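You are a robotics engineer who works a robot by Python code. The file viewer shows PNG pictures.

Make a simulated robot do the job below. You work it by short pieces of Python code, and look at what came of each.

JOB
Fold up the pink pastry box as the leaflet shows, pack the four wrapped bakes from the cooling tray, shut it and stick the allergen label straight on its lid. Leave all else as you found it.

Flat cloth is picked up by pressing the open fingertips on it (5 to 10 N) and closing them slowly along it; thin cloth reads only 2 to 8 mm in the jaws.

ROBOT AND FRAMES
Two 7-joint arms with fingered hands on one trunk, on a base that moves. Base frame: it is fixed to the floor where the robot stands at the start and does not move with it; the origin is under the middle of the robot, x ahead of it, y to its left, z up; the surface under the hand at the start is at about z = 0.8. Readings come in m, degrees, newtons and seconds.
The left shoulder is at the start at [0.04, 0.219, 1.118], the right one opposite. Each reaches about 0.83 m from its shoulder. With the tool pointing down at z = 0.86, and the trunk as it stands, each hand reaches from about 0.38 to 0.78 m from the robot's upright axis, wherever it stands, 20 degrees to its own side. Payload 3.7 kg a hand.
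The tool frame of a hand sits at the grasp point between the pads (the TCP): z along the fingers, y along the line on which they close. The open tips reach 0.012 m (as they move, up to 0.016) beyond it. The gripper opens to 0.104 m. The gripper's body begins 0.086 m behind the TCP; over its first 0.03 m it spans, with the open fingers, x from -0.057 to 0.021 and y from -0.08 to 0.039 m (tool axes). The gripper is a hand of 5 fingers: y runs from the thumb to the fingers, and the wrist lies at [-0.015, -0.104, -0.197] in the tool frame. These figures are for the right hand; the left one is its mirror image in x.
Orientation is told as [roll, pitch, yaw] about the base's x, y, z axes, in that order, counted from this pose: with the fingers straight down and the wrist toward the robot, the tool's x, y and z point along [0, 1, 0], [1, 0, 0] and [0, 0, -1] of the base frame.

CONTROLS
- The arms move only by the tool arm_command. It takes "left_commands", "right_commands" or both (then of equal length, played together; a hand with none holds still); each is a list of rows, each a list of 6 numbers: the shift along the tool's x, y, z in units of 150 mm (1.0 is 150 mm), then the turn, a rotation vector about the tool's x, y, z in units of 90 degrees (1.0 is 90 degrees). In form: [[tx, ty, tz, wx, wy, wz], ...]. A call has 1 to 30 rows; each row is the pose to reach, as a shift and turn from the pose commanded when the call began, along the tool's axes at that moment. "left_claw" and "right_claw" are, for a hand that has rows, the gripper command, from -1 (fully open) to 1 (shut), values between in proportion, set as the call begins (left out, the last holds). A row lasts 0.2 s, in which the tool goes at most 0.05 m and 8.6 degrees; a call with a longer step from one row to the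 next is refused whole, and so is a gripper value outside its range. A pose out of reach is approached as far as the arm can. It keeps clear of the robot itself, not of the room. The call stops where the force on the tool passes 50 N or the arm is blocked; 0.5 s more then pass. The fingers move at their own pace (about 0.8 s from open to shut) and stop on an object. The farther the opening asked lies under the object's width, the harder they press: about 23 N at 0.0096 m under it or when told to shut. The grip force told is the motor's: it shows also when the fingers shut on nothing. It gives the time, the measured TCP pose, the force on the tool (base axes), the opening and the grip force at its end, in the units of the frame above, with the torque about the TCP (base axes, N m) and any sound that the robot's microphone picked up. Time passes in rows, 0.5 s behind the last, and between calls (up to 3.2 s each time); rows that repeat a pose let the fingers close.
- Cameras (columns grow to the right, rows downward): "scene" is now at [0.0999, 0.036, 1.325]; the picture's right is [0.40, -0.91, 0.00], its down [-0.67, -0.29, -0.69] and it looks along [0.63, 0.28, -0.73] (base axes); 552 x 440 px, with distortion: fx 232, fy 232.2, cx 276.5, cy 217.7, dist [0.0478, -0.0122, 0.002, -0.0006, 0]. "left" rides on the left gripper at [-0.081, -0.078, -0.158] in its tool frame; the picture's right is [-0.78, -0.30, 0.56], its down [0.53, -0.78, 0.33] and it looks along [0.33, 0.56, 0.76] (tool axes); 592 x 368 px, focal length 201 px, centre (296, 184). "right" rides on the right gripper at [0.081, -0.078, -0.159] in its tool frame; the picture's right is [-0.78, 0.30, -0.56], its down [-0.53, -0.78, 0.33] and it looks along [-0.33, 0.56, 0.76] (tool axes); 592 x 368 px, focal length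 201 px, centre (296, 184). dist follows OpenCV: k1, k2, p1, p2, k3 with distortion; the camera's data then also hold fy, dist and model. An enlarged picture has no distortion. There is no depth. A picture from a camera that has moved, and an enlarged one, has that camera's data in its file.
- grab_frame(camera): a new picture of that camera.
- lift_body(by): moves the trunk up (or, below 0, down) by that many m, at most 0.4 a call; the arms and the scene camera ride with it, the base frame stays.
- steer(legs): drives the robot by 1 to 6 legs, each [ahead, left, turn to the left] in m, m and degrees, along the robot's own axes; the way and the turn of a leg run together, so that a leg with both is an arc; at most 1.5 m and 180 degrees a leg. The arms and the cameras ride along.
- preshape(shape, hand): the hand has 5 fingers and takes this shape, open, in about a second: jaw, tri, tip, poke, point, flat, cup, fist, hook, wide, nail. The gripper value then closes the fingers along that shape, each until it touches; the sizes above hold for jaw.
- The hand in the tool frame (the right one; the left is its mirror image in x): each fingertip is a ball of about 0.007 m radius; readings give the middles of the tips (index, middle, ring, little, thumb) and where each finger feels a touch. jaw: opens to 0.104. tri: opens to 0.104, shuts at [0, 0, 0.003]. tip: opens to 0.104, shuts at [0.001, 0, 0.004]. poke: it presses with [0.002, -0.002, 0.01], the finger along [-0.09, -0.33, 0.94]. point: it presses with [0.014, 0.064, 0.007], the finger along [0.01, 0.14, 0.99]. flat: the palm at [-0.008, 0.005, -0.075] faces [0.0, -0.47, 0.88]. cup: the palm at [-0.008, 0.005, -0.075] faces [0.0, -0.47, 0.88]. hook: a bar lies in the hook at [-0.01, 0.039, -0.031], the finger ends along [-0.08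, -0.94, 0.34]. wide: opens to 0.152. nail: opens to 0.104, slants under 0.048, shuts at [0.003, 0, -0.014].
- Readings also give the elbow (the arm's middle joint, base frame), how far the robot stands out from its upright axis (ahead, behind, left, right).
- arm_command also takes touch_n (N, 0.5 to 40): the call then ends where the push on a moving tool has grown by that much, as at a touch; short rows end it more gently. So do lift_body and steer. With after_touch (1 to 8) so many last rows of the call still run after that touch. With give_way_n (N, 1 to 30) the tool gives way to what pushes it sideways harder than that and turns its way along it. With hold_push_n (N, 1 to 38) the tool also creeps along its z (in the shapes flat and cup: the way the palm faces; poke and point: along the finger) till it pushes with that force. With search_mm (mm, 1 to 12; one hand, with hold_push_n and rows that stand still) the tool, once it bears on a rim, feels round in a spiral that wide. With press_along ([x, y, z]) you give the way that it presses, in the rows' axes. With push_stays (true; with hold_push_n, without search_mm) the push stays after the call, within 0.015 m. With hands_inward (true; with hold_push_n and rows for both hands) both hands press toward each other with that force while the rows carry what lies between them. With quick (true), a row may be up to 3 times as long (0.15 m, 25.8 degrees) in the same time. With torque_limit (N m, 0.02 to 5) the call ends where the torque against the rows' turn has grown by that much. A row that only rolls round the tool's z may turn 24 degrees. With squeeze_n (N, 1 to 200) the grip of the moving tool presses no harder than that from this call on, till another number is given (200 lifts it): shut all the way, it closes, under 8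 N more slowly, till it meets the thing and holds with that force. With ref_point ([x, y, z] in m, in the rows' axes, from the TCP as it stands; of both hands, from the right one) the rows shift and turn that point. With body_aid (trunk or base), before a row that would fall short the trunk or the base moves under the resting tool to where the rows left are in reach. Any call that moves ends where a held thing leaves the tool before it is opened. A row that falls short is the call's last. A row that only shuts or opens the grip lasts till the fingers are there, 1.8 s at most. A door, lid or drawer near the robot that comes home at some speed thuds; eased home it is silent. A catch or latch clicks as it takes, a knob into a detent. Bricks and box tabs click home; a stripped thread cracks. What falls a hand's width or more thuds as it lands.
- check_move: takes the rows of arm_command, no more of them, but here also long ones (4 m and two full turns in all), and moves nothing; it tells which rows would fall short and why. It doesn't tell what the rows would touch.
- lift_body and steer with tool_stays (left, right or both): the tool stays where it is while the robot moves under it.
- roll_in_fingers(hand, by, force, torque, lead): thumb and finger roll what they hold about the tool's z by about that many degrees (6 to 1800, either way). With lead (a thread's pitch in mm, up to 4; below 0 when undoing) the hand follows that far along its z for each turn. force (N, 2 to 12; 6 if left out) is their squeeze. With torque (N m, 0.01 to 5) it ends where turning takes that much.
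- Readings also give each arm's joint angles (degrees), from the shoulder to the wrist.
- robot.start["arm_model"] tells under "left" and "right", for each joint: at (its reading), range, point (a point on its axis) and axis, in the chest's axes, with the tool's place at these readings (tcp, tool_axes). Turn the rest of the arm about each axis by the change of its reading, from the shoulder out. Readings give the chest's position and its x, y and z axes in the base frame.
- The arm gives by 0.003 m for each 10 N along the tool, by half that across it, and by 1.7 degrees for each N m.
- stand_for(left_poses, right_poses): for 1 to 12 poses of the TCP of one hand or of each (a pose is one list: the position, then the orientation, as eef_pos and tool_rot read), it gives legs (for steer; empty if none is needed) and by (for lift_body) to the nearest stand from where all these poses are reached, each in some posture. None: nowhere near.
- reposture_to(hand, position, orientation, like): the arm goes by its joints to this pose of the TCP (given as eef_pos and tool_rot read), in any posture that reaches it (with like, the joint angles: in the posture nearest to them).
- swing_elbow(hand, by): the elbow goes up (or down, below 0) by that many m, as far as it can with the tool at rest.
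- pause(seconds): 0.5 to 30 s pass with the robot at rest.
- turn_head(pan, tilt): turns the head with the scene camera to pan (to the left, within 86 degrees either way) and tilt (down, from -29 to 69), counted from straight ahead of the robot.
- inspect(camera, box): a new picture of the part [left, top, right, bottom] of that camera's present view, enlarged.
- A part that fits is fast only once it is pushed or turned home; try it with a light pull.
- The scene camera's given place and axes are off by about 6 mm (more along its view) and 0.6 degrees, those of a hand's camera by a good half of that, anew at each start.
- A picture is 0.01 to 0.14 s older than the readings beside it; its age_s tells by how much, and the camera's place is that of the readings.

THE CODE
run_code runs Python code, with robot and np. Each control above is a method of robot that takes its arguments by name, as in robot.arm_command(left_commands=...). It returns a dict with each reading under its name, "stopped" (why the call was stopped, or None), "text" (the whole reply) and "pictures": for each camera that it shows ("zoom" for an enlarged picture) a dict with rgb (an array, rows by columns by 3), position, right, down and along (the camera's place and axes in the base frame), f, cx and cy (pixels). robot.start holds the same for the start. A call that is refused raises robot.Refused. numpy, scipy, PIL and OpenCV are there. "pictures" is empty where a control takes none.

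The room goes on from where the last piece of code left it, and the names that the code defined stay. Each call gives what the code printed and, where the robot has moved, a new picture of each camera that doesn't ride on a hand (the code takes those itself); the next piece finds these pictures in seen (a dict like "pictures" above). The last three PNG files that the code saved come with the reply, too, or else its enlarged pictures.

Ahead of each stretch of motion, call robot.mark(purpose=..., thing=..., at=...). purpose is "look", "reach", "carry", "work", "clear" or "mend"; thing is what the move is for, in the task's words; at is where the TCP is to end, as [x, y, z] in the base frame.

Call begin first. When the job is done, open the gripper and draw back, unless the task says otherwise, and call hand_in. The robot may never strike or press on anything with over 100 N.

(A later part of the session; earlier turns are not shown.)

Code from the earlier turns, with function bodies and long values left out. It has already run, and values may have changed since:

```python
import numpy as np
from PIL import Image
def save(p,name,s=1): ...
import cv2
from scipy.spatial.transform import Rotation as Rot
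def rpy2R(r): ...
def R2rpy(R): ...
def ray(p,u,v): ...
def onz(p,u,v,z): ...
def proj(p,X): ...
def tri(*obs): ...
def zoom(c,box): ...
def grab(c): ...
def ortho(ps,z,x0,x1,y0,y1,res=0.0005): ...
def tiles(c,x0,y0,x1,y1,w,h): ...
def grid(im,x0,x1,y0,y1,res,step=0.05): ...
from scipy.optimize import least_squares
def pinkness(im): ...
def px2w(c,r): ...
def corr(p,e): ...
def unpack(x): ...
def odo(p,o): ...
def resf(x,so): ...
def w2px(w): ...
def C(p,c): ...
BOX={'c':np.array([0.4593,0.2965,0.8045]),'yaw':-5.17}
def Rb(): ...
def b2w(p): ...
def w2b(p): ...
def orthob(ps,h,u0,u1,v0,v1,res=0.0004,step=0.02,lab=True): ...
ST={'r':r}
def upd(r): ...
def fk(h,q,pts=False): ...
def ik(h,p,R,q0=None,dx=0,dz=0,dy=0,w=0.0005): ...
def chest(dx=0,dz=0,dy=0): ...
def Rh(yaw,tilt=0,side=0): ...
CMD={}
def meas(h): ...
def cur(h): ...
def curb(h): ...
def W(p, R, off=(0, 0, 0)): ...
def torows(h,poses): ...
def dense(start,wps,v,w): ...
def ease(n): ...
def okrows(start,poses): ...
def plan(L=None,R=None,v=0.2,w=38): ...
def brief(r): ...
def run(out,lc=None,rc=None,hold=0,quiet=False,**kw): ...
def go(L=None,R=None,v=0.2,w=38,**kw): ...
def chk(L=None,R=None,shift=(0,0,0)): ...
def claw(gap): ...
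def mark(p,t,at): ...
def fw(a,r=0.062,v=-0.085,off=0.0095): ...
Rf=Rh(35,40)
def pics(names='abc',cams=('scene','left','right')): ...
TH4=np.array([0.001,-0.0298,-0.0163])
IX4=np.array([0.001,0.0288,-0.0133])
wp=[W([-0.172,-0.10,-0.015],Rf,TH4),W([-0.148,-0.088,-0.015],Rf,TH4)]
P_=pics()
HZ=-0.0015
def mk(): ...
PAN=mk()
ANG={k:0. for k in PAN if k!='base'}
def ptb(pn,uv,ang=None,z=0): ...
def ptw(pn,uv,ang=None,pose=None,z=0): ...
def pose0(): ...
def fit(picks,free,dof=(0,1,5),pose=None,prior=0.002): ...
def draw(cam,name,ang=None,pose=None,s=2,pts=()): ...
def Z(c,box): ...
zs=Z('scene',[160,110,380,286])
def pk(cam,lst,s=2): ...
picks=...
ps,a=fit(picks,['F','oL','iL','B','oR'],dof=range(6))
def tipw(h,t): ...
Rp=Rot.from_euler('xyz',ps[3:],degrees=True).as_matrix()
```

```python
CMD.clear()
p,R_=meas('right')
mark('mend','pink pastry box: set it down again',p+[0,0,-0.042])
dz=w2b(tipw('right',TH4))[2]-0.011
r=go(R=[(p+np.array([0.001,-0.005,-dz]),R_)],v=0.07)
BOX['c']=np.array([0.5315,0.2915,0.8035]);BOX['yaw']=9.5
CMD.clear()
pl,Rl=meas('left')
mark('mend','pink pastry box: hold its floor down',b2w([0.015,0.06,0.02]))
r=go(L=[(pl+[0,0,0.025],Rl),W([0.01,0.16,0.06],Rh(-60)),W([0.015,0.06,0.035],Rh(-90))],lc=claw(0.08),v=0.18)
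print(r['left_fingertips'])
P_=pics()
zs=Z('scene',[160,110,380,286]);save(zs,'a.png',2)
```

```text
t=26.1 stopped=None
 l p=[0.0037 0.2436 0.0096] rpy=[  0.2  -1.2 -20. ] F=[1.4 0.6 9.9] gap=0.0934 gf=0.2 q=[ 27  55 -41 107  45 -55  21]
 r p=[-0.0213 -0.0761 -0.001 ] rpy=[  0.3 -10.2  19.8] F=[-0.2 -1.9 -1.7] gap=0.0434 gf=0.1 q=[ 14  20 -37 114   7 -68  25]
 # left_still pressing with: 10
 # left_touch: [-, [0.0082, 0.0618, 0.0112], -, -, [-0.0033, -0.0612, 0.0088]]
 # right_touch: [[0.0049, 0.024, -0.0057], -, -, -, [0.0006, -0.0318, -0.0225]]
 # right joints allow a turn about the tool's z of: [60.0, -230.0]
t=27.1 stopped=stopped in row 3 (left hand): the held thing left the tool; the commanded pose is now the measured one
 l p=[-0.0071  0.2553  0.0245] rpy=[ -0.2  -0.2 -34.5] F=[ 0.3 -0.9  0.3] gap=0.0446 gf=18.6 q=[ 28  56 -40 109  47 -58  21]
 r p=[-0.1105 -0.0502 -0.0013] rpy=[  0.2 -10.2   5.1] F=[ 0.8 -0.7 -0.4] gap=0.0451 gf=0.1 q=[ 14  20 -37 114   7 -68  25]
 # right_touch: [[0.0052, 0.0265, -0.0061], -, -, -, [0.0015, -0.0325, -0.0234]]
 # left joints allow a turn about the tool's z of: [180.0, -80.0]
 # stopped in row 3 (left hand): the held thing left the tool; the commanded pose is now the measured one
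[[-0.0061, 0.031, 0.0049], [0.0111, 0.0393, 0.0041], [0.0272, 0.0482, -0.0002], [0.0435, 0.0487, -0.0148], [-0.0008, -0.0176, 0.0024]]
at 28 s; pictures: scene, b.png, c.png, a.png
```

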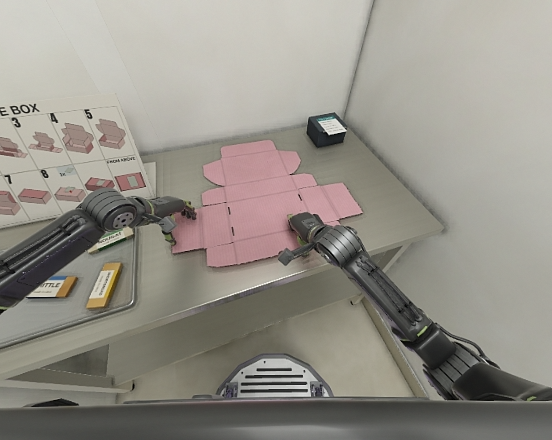

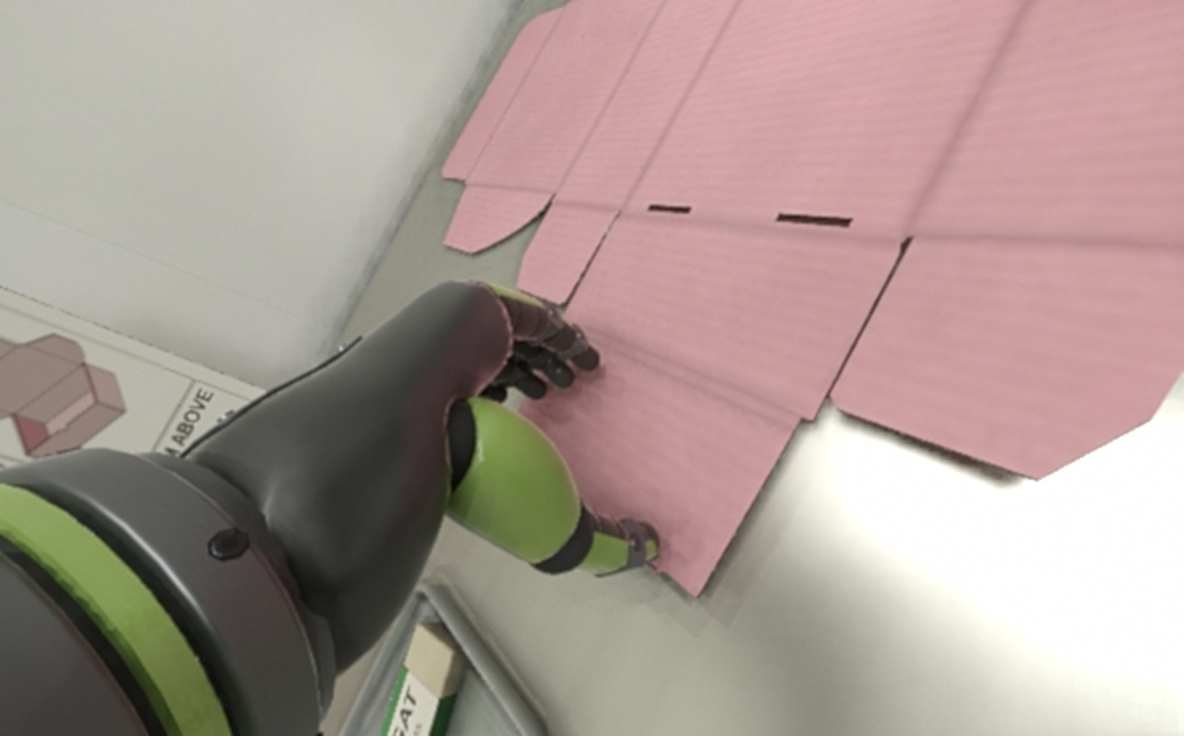

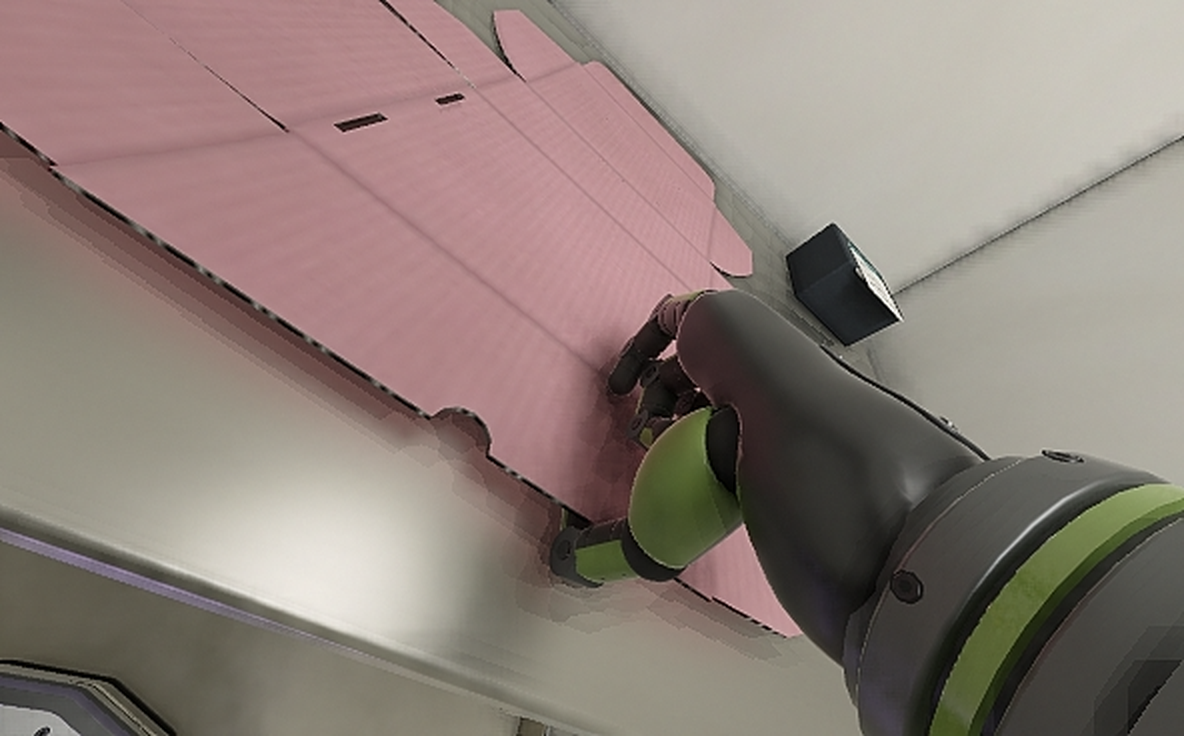

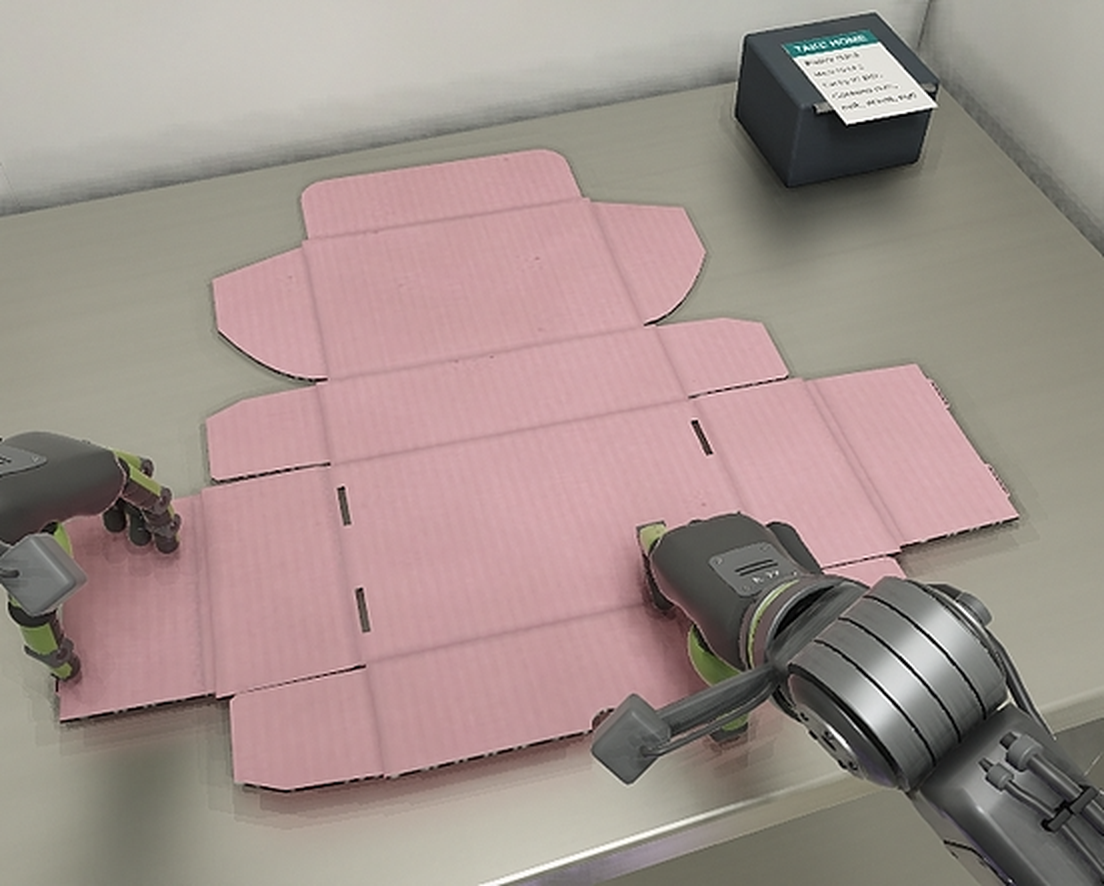

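```python
picks=pk(zs,[(341,487,'base',(.058,.1166)),(366,631,'base',(-.058,.1166)),(696,421,'base',(.058,-.1166)),(1018,517,'iR',(-.073,-.285)),(917,365,'iR',(.073,-.285)),(61,719,'iL',(-.073,.285)),(217,697,'oL',(-.08,.202)),(202,490,'oL',(.08,.202)),(386,777,'F',(-.157,.1205)),(234,782,'eFL',(-.139,.195)),(684,208,'wR',(.28,-.181)),(212,279,'wL',(.28,.181)),(589,198,'lid',(.31,-.1125)),(303,241,'lid',(.31,.1125))])
picks+=pk(P_['r'],[(430,416,'F',(-.157,.01)),(491,456,'F',(-.157,-.01)),(52,168,'F',(-.157,.1205)),(338,127,'base',(-.058,.1166)),(461,96,'base',(.058,.1166))])
picks+=pk(P_['l'],[(851,223,'base',(-.058,.1166)),(649,208,'base',(.058,.1166)),(698,596,'iL',(-.073,.285)),(813,420,'oL',(-.08,.202))])
ps,a=fit(picks,['F','oL','iL'],dof=range(6))
BOX['c']=np.array([ps[0],ps[1],0.8035]);BOX['yaw']=ps[5]
for t in [TH4,IX4]: print(w2b(tipw('right',t)))
CMD.clear()
r=go(L=[W([0.005,0.17,0.05],Rh(-60)),W([0.015,0.06,0.026],Rh(-90))],lc=claw(0.08),v=0.18)
print(r['left_fingertips'])
```

```text
pose [0.5323 0.2942 0.8087 0.4156 0.8409 9.1619] {'F': 9.1, 'oL': -1.4, 'iL': 2.2} res mm [0.8 2.3 1.4 1.7 2.  2.  2.4 1.8 0.3 0.8 0.7 1.6 1.  1.  2.5 1.2 0.4 2.5 4.  1.1 3.2 3.1 1.8]
[-0.1436 -0.0555  0.0095]
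[-0.0856 -0.05    0.0169]
t=30.5 stopped=None
 l p=[0.0145 0.0584 0.025 ] rpy=[  0.2   0.4 -90.4] F=[0.3 0.2 0.9] gap=0.0782 gf=0.1 q=[ 54  23 -52  70  77 -69 -46]
 r p=[-0.1114 -0.0552 -0.0013] rpy=[  0.2 -10.2   5.4] F=[-0.   1.   0.2] gap=0.0440 gf=0.1 q=[ 14  20 -37 114   7 -68  25]
 # right_touch: [[0.005, 0.0248, -0.0077], -, -, -, [0.0004, -0.032, -0.023]]
 # left joints allow a turn about the tool's z of: [50.0, -160.0]
[[-0.0063, 0.047, 0.0039], [0.0105, 0.0466, 0.0044], [0.0283, 0.0478, -0.0001], [0.0431, 0.048, -0.0152], [0.0003, -0.0487, 0.0036]]
at 31 s; pictures: scene
```

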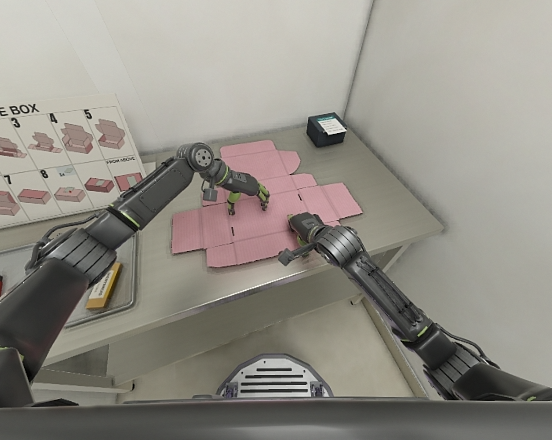

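```python
CMD.clear()
mark('work','pink pastry box: hold down',b2w([0.015,0.06,0.008]))
r=run({'left':[W([0.015,0.06,z],Rh(-90)) for z in [0.018,0.013,0.012,0.012,0.012]]},hold_push_n=18,push_stays=True)
print(r['left_fingertips'])
CMD.clear()
mark('work','front wall of the box: fold up',b2w([-0.03,-0.06,0.045]))
wp=[W(fw(a,r=0.063,v=-0.058,off=0.009),Rh(yaw,tilt),TH4) for a,yaw,tilt in [(30,7,13),(50,10,15),(70,12,15)]]
r=go(R=wp,v=0.06,w=25)
print(r['right_wrist_torque'],r['left_wrist_torque'])
P_=pics()
zs=Z('scene',[160,110,380,286]);save(zs,'a.png',2)
```

```text
t=32.0 stopped=None
 l p=[0.0156 0.057  0.01  ] rpy=[  0.3  -0.7 -89.9] F=[-3.7  1.6 19.6] gap=0.0803 gf=0.0 q=[ 52  23 -52  68  77 -67 -48]
 r p=[-0.1126 -0.0536 -0.0035] rpy=[  0.2 -10.3   5.3] F=[ 0.5  0.7 -4.1] gap=0.0445 gf=0.0 q=[ 14  20 -37 114   6 -68  25]
 # left_mean force: [-2.0, 0.57, 18.81]
 # left_still pressing with: 18
 # left_touch: [-, [0.0081, 0.046, 0.0114], -, -, [-0.0044, -0.056, 0.0101]]
 # right_mean force: [0.78, 0.37, -4.2]
 # right_touch: [-, -, -, -, [0.0011, -0.0291, -0.0196]]
 # left joints allow a turn about the tool's z of: [40.0, -180.0]
[[-0.0063, 0.047, 0.0039], [0.0112, 0.0456, 0.0034], [0.0283, 0.0478, -0.0001], [0.0431, 0.048, -0.0152], [-0.0013, -0.0496, 0.0032]]
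t=33.7 stopped=None
 l p=[0.0161 0.0574 0.0112] rpy=[  0.4  -0.6 -89.5] F=[ 0.9  1.7 17.5] gap=0.0831 gf=0.0 q=[ 52  23 -52  68  77 -66 -48]
 r p=[-0.0764 -0.0531  0.0485] rpy=[  0.1 -15.4  12.1] F=[-2.9 -0.9 -3.9] gap=0.0445 gf=0.1 q=[ 21  21 -36 113  16 -66  19]
 # left_still pressing with: 18
 # left_touch: [-, [0.0078, 0.0489, 0.012], -, -, [-0.0034, -0.0533, 0.0103]]
 # right_touch: [-, -, -, -, [0.0004, -0.024, -0.0163]]
 # right joints allow a turn about the tool's z of: [60.0, -210.0]
[0.04, -0.13, -0.01] [0.18, 0.04, 0.25]
at 34 s; pictures: scene, b.png, c.png, a.png
```

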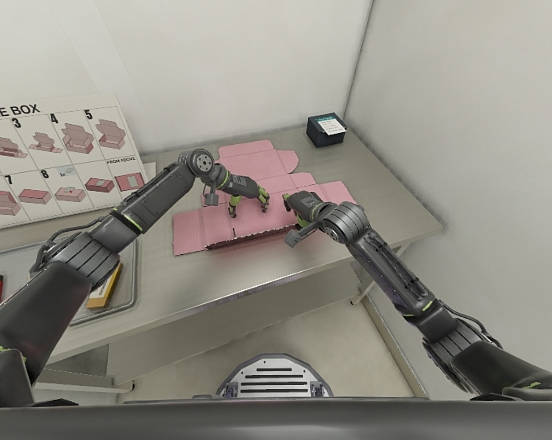

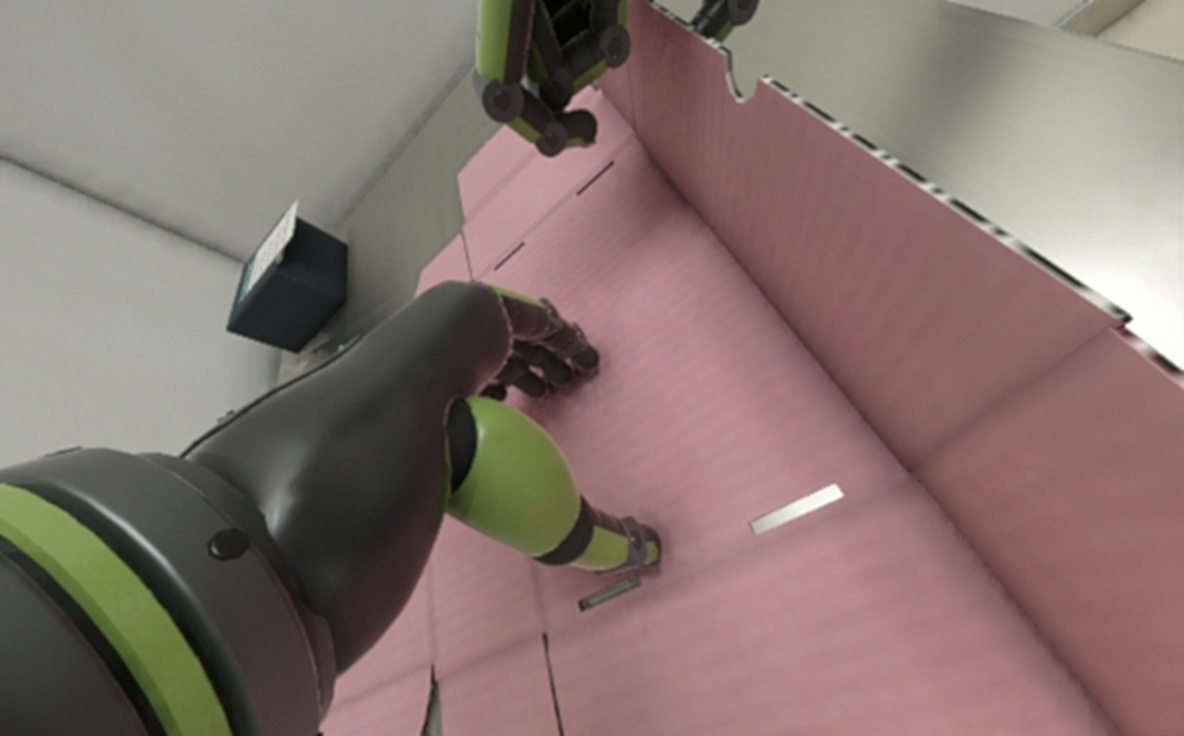

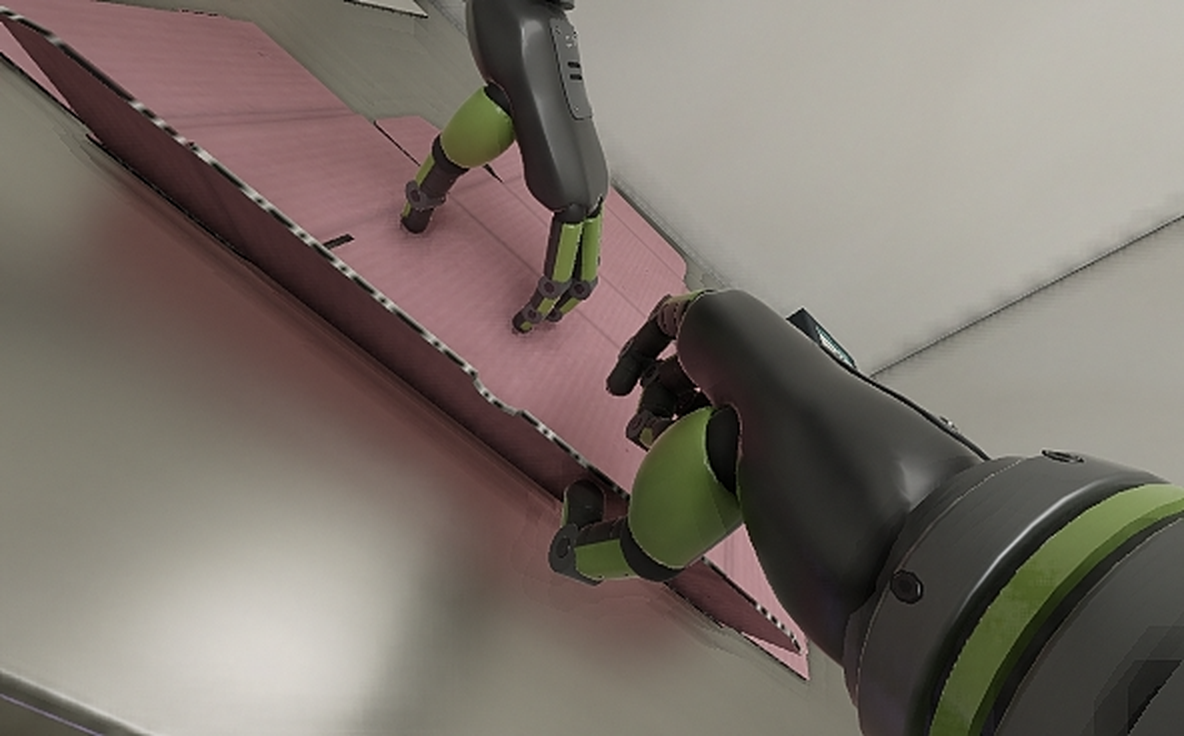

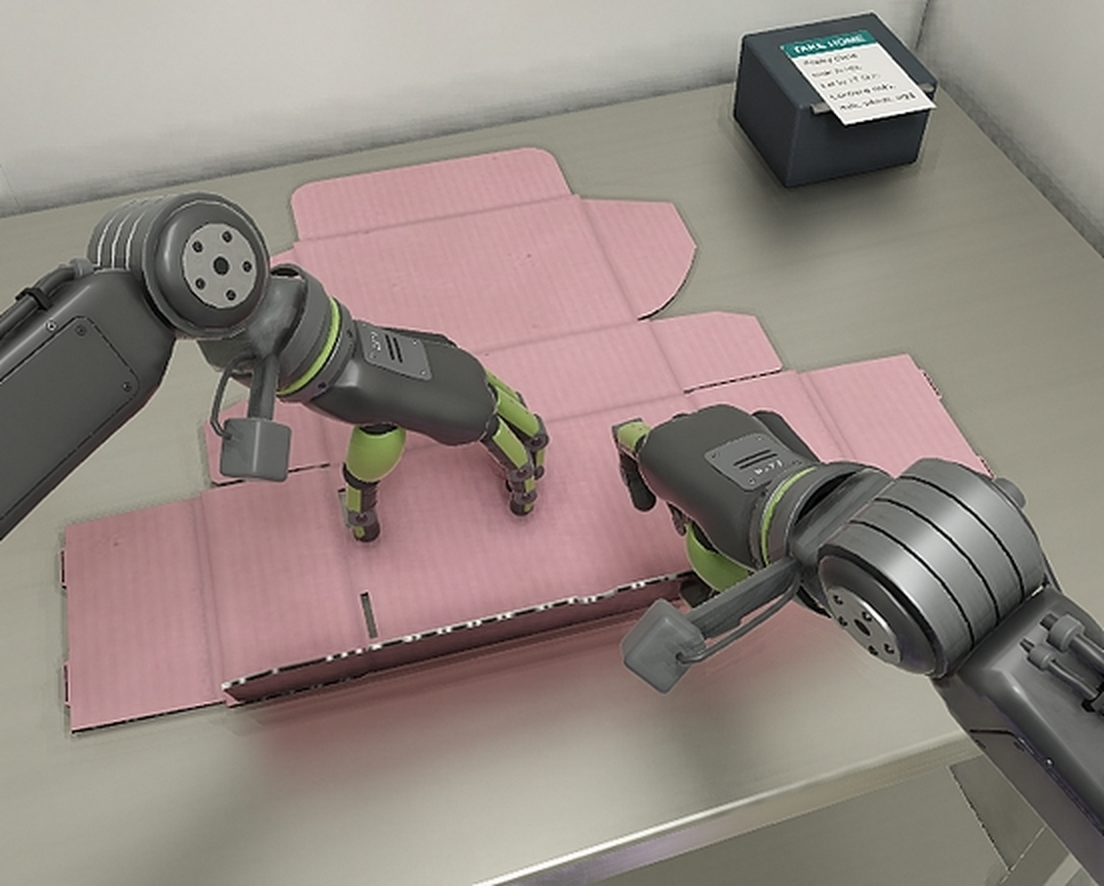

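```python
picks=pk(zs,[(372,637,'base',(-.058,.1166)),(364,594,'base',(-.0255,.1166)),(908,355,'iR',(.073,-.285)),(72,731,'iL',(-.073,.285)),(64,521,'iL',(.073,.285)),(201,492,'oL',(.08,.202)),(674,203,'wR',(.28,-.181)),(580,195,'lid',(.31,-.1125)),(293,241,'lid',(.31,.1125))])
picks+=pk(P_['l'],[(840,491,'base',(-.058,.1166)),(753,527,'base',(-.0255,.1166)),(581,606,'base',(.058,.1166)),(613,161,'base',(-.058,-.1166)),(496,268,'base',(.058,-.1166)),(1124,322,'F',(-.157,.1205)),(763,82,'F',(-.157,.01)),(458,175,'iR',(.073,-.285))])
picks+=pk(P_['r'],[(352,237,'base',(-.0255,.1166)),(374,122,'oL',(.08,.202)),(808,677,'oR',(-.08,-.202))])
ANG['F']=60
ps,a=fit(picks,['F','oL','iL','B'],dof=range(6))
BOX['c']=np.array([ps[0],ps[1],0.8035]);BOX['yaw']=ps[5]
print(w2b(tipw('right',TH4)))
CMD.clear()
wp=[W(fw(a_,r=0.062,v=-0.062,off=0.008),Rh(yaw,tilt),TH4) for a_,yaw,tilt in [(85,12,13),(105,12,10),(125,12,5)]]
r=go(R=wp,v=0.05,w=25)
P_=pics()
zs=Z('scene',[160,110,380,286]);save(zs,'a.png',2)
```

```text
pose [ 0.5321  0.2911  0.8069 -2.133   6.8055  9.9599] {'F': 64.2, 'oL': 12.2, 'iL': -14.4, 'B': 9.3} res mm [ 1.1  1.6  6.2  8.6  7.4  3.1  5.6  4.5  7.   1.5  0.8  6.1 13.2  2.4  2.4 12.8  8.9  1.6  7.7 40.9]
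[-0.109  -0.0546  0.0563]
t=35.8 stopped=None
 l p=[0.018  0.0569 0.0099] rpy=[  0.5  -0.8 -90.6] F=[ 0.9 -4.5 15.5] gap=0.0781 gf=0.1 q=[ 52  22 -52  68  77 -66 -48]
 r p=[-0.0173 -0.0542  0.0429] rpy=[ 0.3 -5.  11.7] F=[-4.8  2.6  2.4] gap=0.0445 gf=0.1 q=[ 36  14 -38  94  24 -72  14]
 # left_still pressing with: 18
 # left_touch: [-, [0.0083, 0.0501, 0.0114], -, -, [-0.003, -0.0536, 0.0097]]
 # right_touch: [-, -, -, -, [-0.002, -0.0246, -0.0064]]
 # right joints allow a turn about the tool's z of: [90.0, -110.0]
at 36 s; pictures: scene, b.png, c.png, a.png
```

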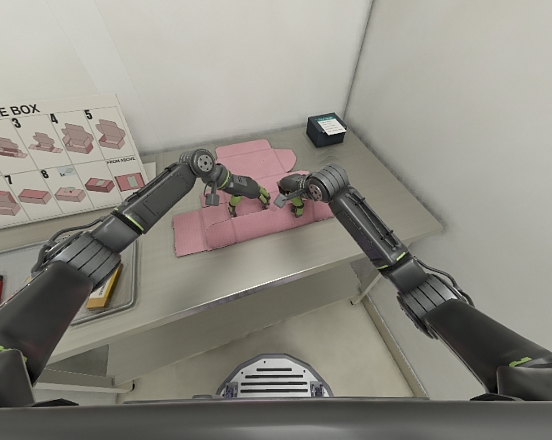

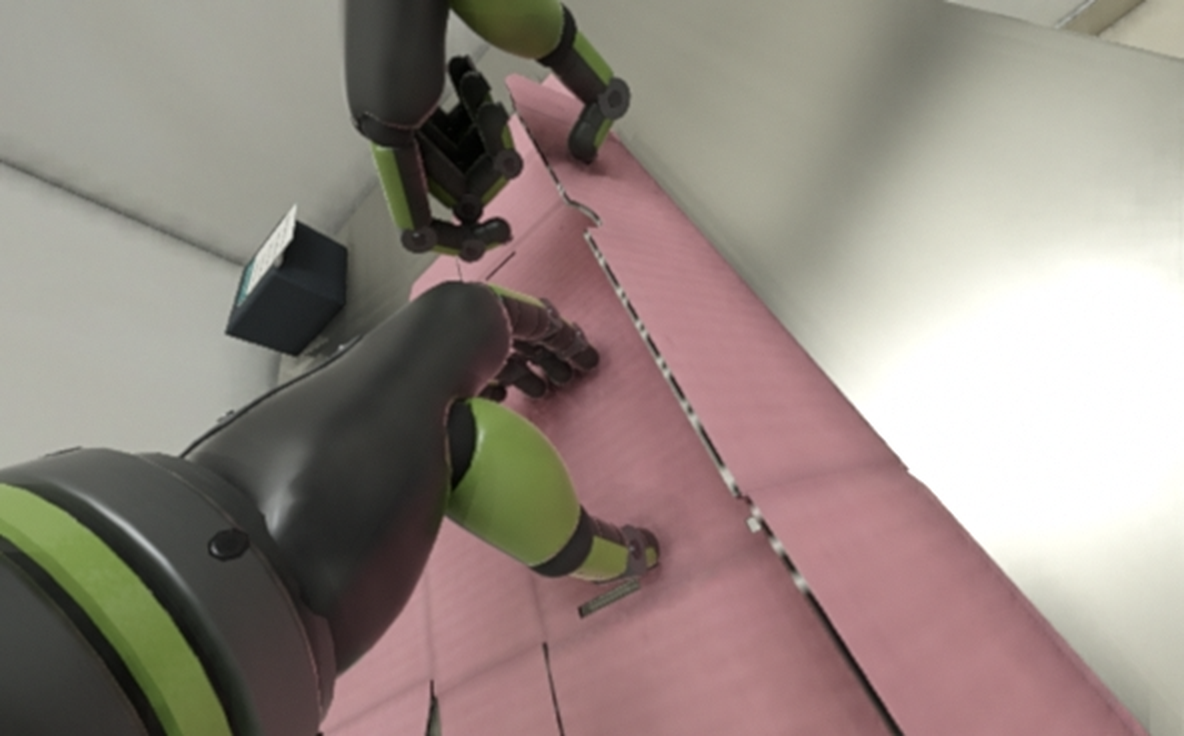

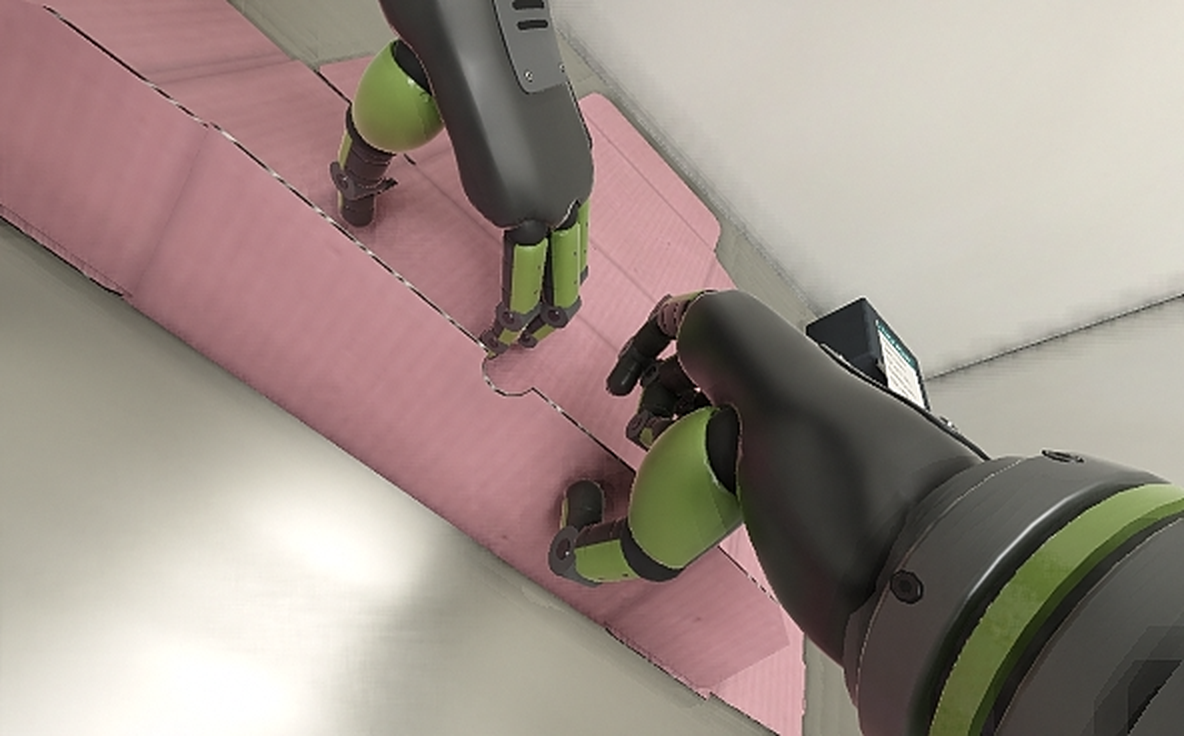

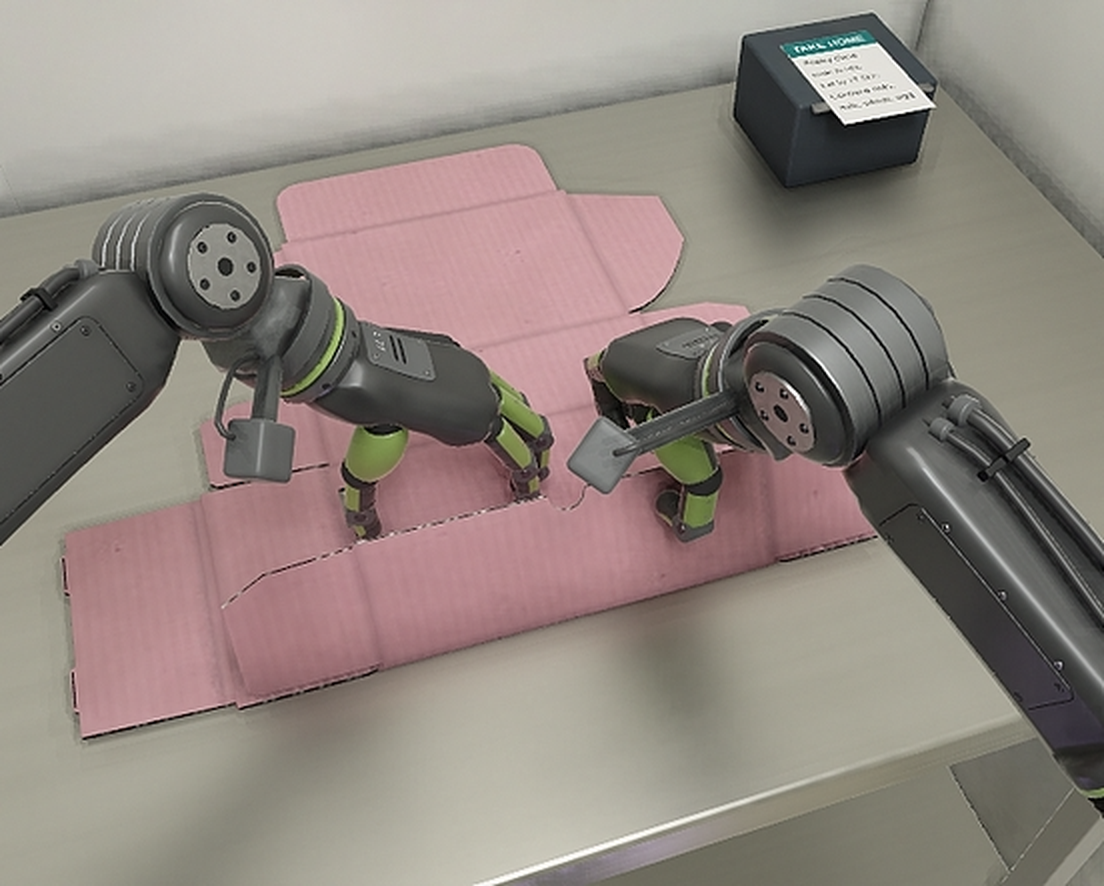

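```python
picks=pk(zs,[(82,738,'iL',(-.073,.285)),(65,532,'iL',(.073,.285)),(201,494,'oL',(.08,.202)),(656,196,'wR',(.28,-.181)),(566,190,'lid',(.31,-.1125)),(356,545,'F',(-.157,.1205)),(546,500,'F',(-.157,.01))])
picks+=pk(P_['l'],[(581,611,'base',(.058,.1166)),(488,277,'base',(.058,-.1166)),(742,497,'F',(-.157,.1205)),(587,234,'F',(-.157,.01))])
picks+=pk(P_['r'],[(210,124,'F',(-.157,.1205)),(487,355,'F',(-.157,.01)),(534,388,'F',(-.157,-.01))])
ANG['F']=115
ps,a=fit(picks,['F'])
def setb(ps,a=None):
    BOX['c']=np.array([ps[0],ps[1],0.8035]);BOX['yaw']=ps[5]
    if a: ANG.update(a)
setb(ps,a)
print(w2b(tipw('right',TH4)))
CMD.clear()
mark('clear','front wall of the box',b2w([-0.085,-0.06,0.06]))
wp=[W(fw(a_,r=r_,v=-0.062,off=0.008),Rh(yaw,tilt),TH4) for a_,r_,yaw,tilt in [(100,0.063,12,6),(80,0.068,12,6)]]
r=go(R=wp,v=0.06,w=25)
P_=pics()
zs=Z('scene',[160,110,380,286]);save(zs,'a.png',2)
```

```text
pose [ 0.5413  0.2913  0.8035  0.      0.     12.5385] {'F': 116.4} res mm [0.6 2.4 1.  3.1 1.  2.3 2.  2.2 3.4 1.1 1.8 1.2 1.3 1.7]
[-0.0596 -0.0555  0.0565]
t=37.8 stopped=None
 l p=[0.0117 0.0575 0.0099] rpy=[  0.5  -0.9 -93.4] F=[-0.4 -4.3 18.5] gap=0.0789 gf=0.1 q=[ 52  22 -52  68  77 -66 -49]
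 r p=[-0.0714 -0.0577  0.0496] rpy=[-0.1 -5.7 12.3] F=[-0.7  0.1  0.3] gap=0.0447 gf=0.1 q=[ 31  20 -37 104  27 -74  13]
 # left_still pressing with: 18
 # left_touch: [-, [0.0084, 0.0482, 0.0117], -, -, [-0.0034, -0.0554, 0.0095]]
 # right joints allow a turn about the tool's z of: [90.0, -180.0]
at 38 s; pictures: scene, b.png, c.png, a.png
```

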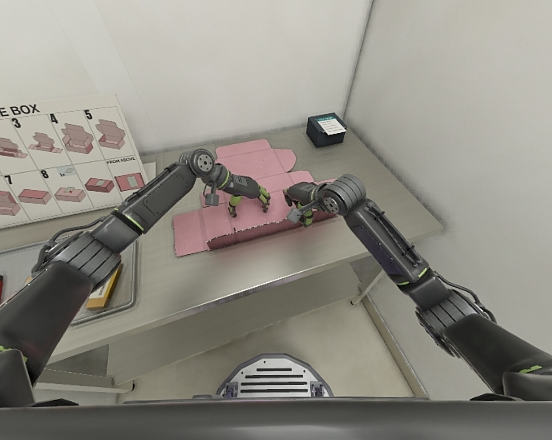

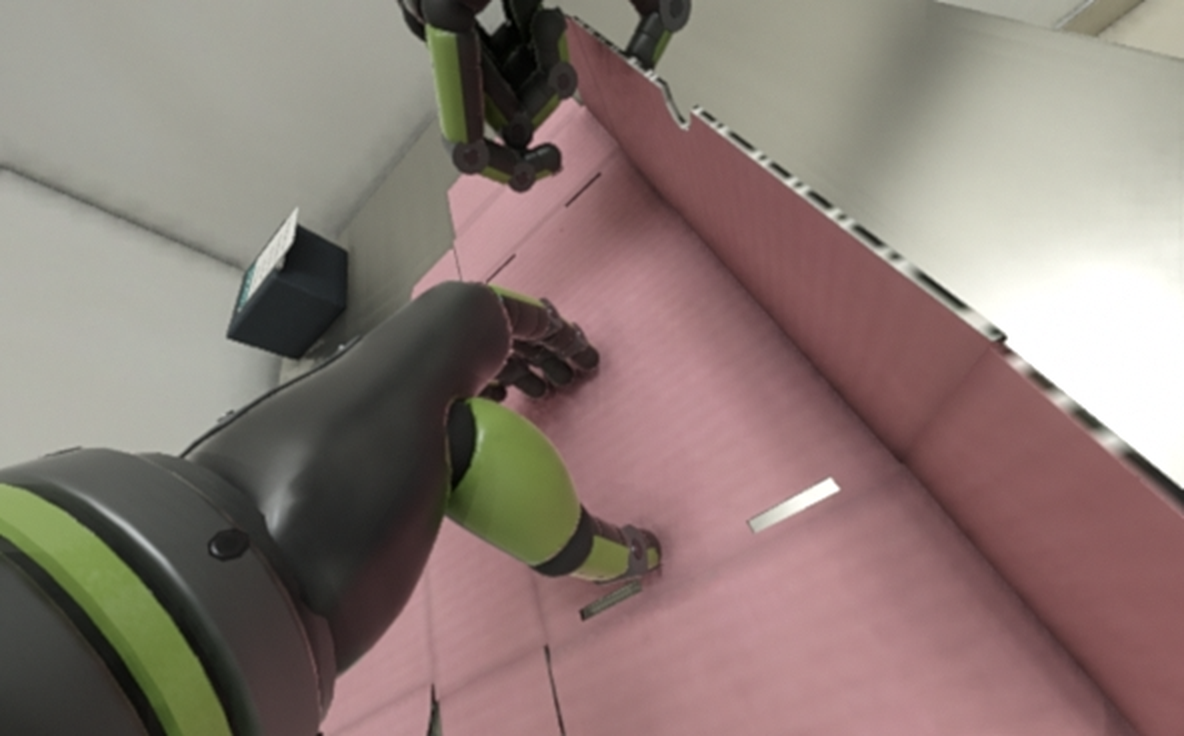

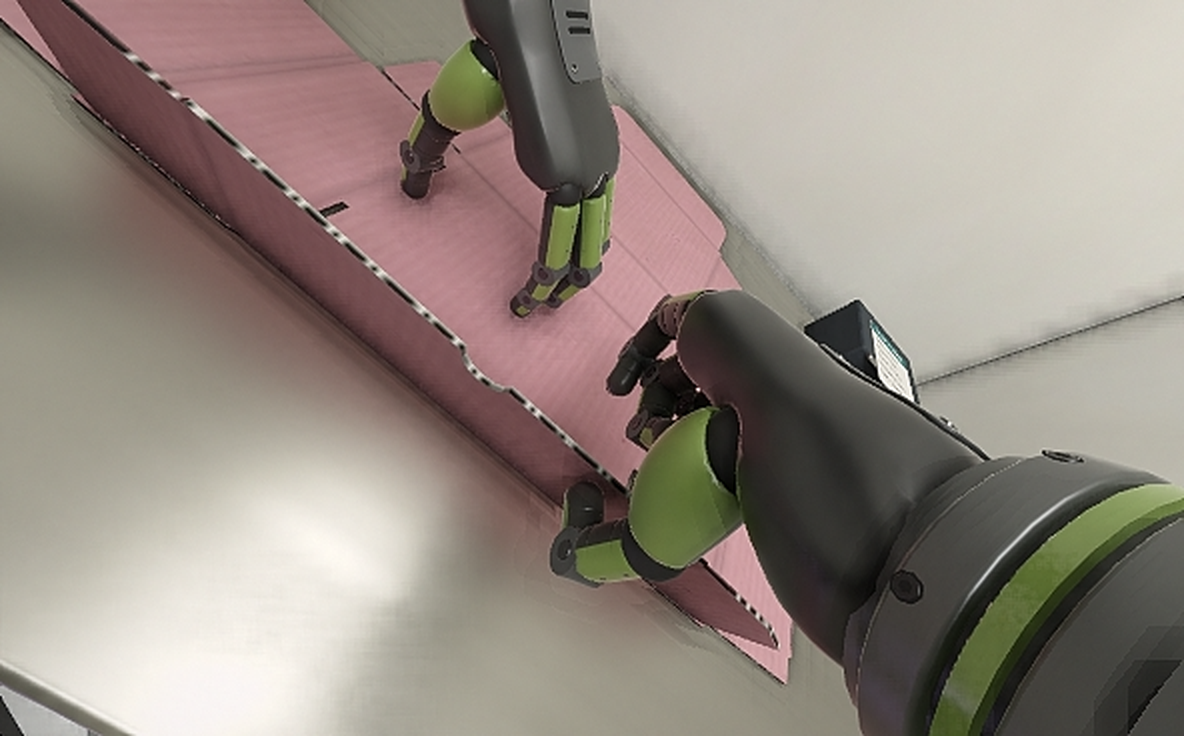

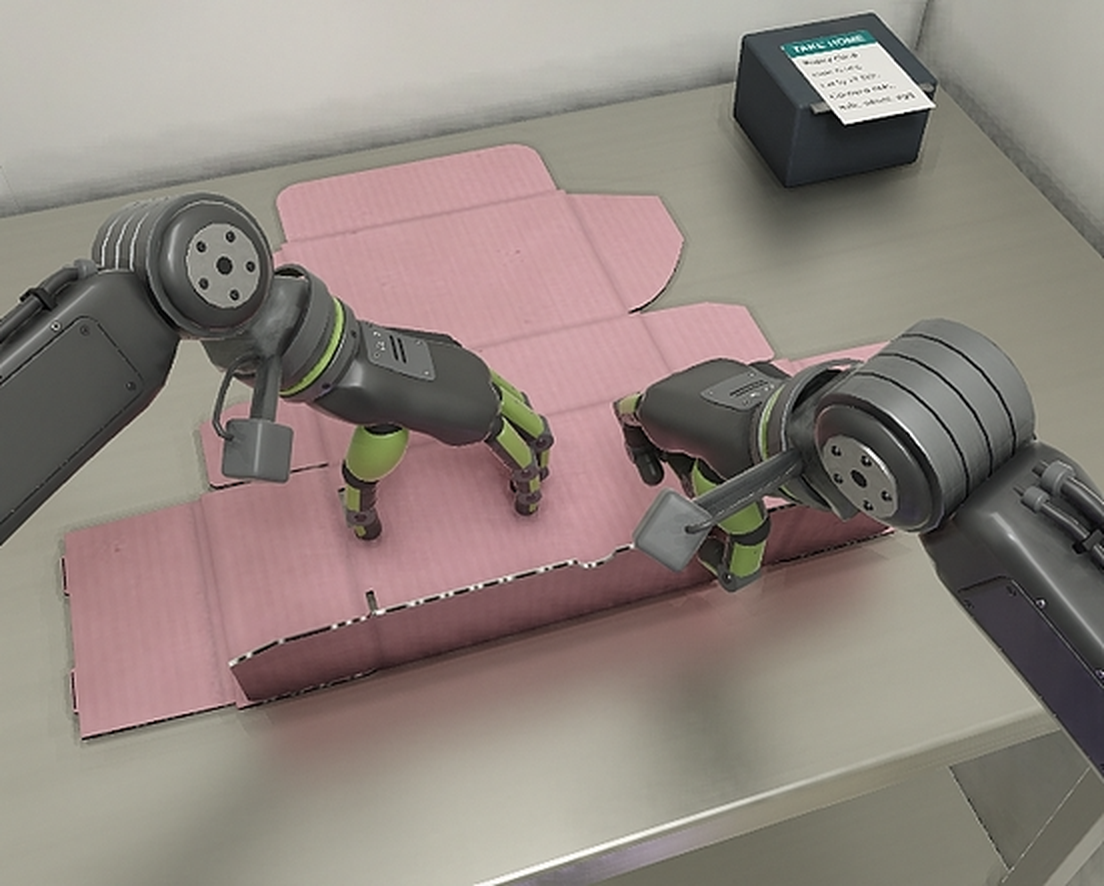

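```python
picks=pk(zs,[(82,738,'iL',(-.073,.285)),(65,532,'iL',(.073,.285)),(201,494,'oL',(.08,.202)),(656,196,'wR',(.28,-.181)),(566,190,'lid',(.31,-.1125)),(373,613,'F',(-.157,.1205)),(575,561,'F',(-.157,.01))])
picks+=pk(P_['l'],[(581,613,'base',(.058,.1166)),(488,279,'base',(.058,-.1166)),(836,484,'base',(-.058,.1166)),(600,174,'base',(-.058,-.1166)),(998,340,'F',(-.157,.1205)),(692,111,'F',(-.157,.01))])
picks+=pk(P_['r'],[(186,96,'F',(-.157,.1205)),(464,344,'F',(-.157,.01)),(511,387,'F',(-.157,-.01))])
ANG['F']=80
ps,a=fit(picks,['F']);setb(ps,a)
print(w2b(tipw('right',TH4)),fw(a['F'],0.068,off=0.0085))
draw(Z('left',[200,0,592,244]),'b.png')
draw(zs,'a.png')
```

```text
pose [ 0.54    0.2907  0.8035  0.      0.     12.521 ] {'F': 78.0} res mm [1.5 3.4 2.  3.9 1.8 1.8 1.2 2.2 3.9 2.4 0.4 3.  2.1 1.7 2.7 2.2]
[-0.1008 -0.0631  0.0629] [np.float64(-0.10146408735727183), -0.085, np.float64(0.0632426812790825)]
at 38 s; pictures: b.png, a.png
```

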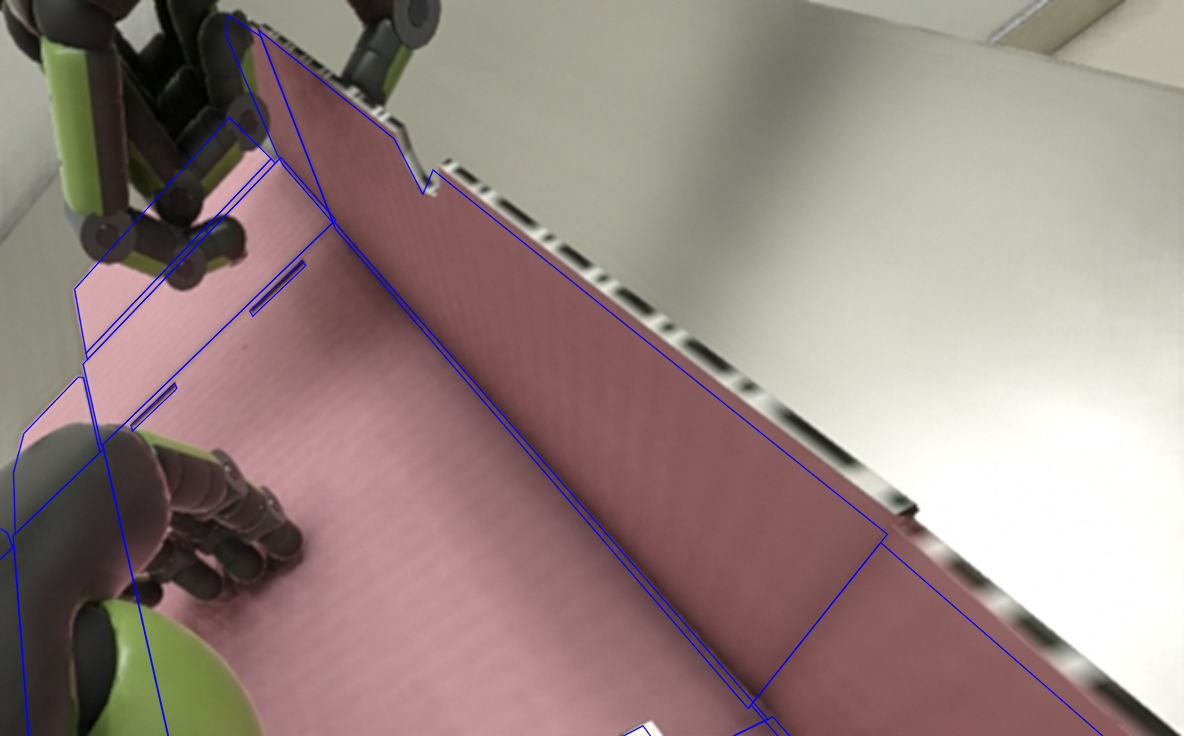

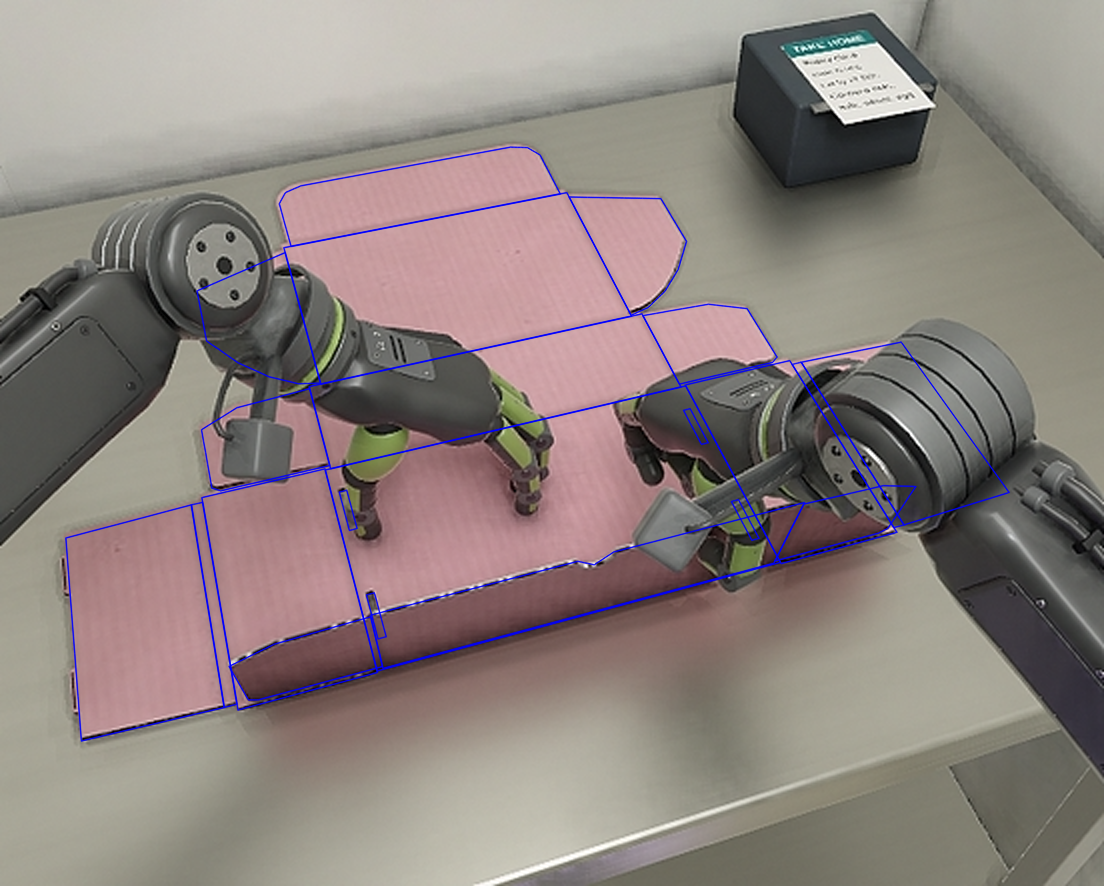

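```python
CMD.clear()
mark('work','front wall of the box: crease it past upright',b2w([-0.008,-0.052,0.035]))
wp=[W(fw(a_,r=r_,v=-0.057,off=0.0075),Rh(yaw,tilt),TH4) for a_,r_,yaw,tilt in [(100,0.066,10,5),(122,0.065,10,2),(144,0.064,10,0)]]
r=go(R=wp,v=0.07,w=25)
P_=pics()
zs=Z('scene',[160,110,380,286]);save(zs,'a.png',2)
Pa=P_;zsa=zs
```

```text
t=39.5 stopped=None
 l p=[0.0138 0.0615 0.0106] rpy=[  1.   -0.8 -92.9] F=[ 3.4 -1.2 18.6] gap=0.0782 gf=0.0 q=[ 52  22 -52  68  77 -66 -48]
 r p=[-0.0043 -0.0522  0.0307] rpy=[0.  0.2 9.7] F=[-10.4  -0.7  10.4] gap=0.0450 gf=0.2 q=[ 42  10 -39  81  27 -73  10]
 # left_still pressing with: 18
 # left_touch: [-, [0.0079, 0.044, 0.0115], -, -, [-0.003, -0.0545, 0.0113]]
 # right_touch: [-, -, -, -, [-0.0011, -0.026, -0.0053]]
 # right joints allow a turn about the tool's z of: [90.0, -80.0]
at 40 s; pictures: scene, b.png, c.png, a.png
```

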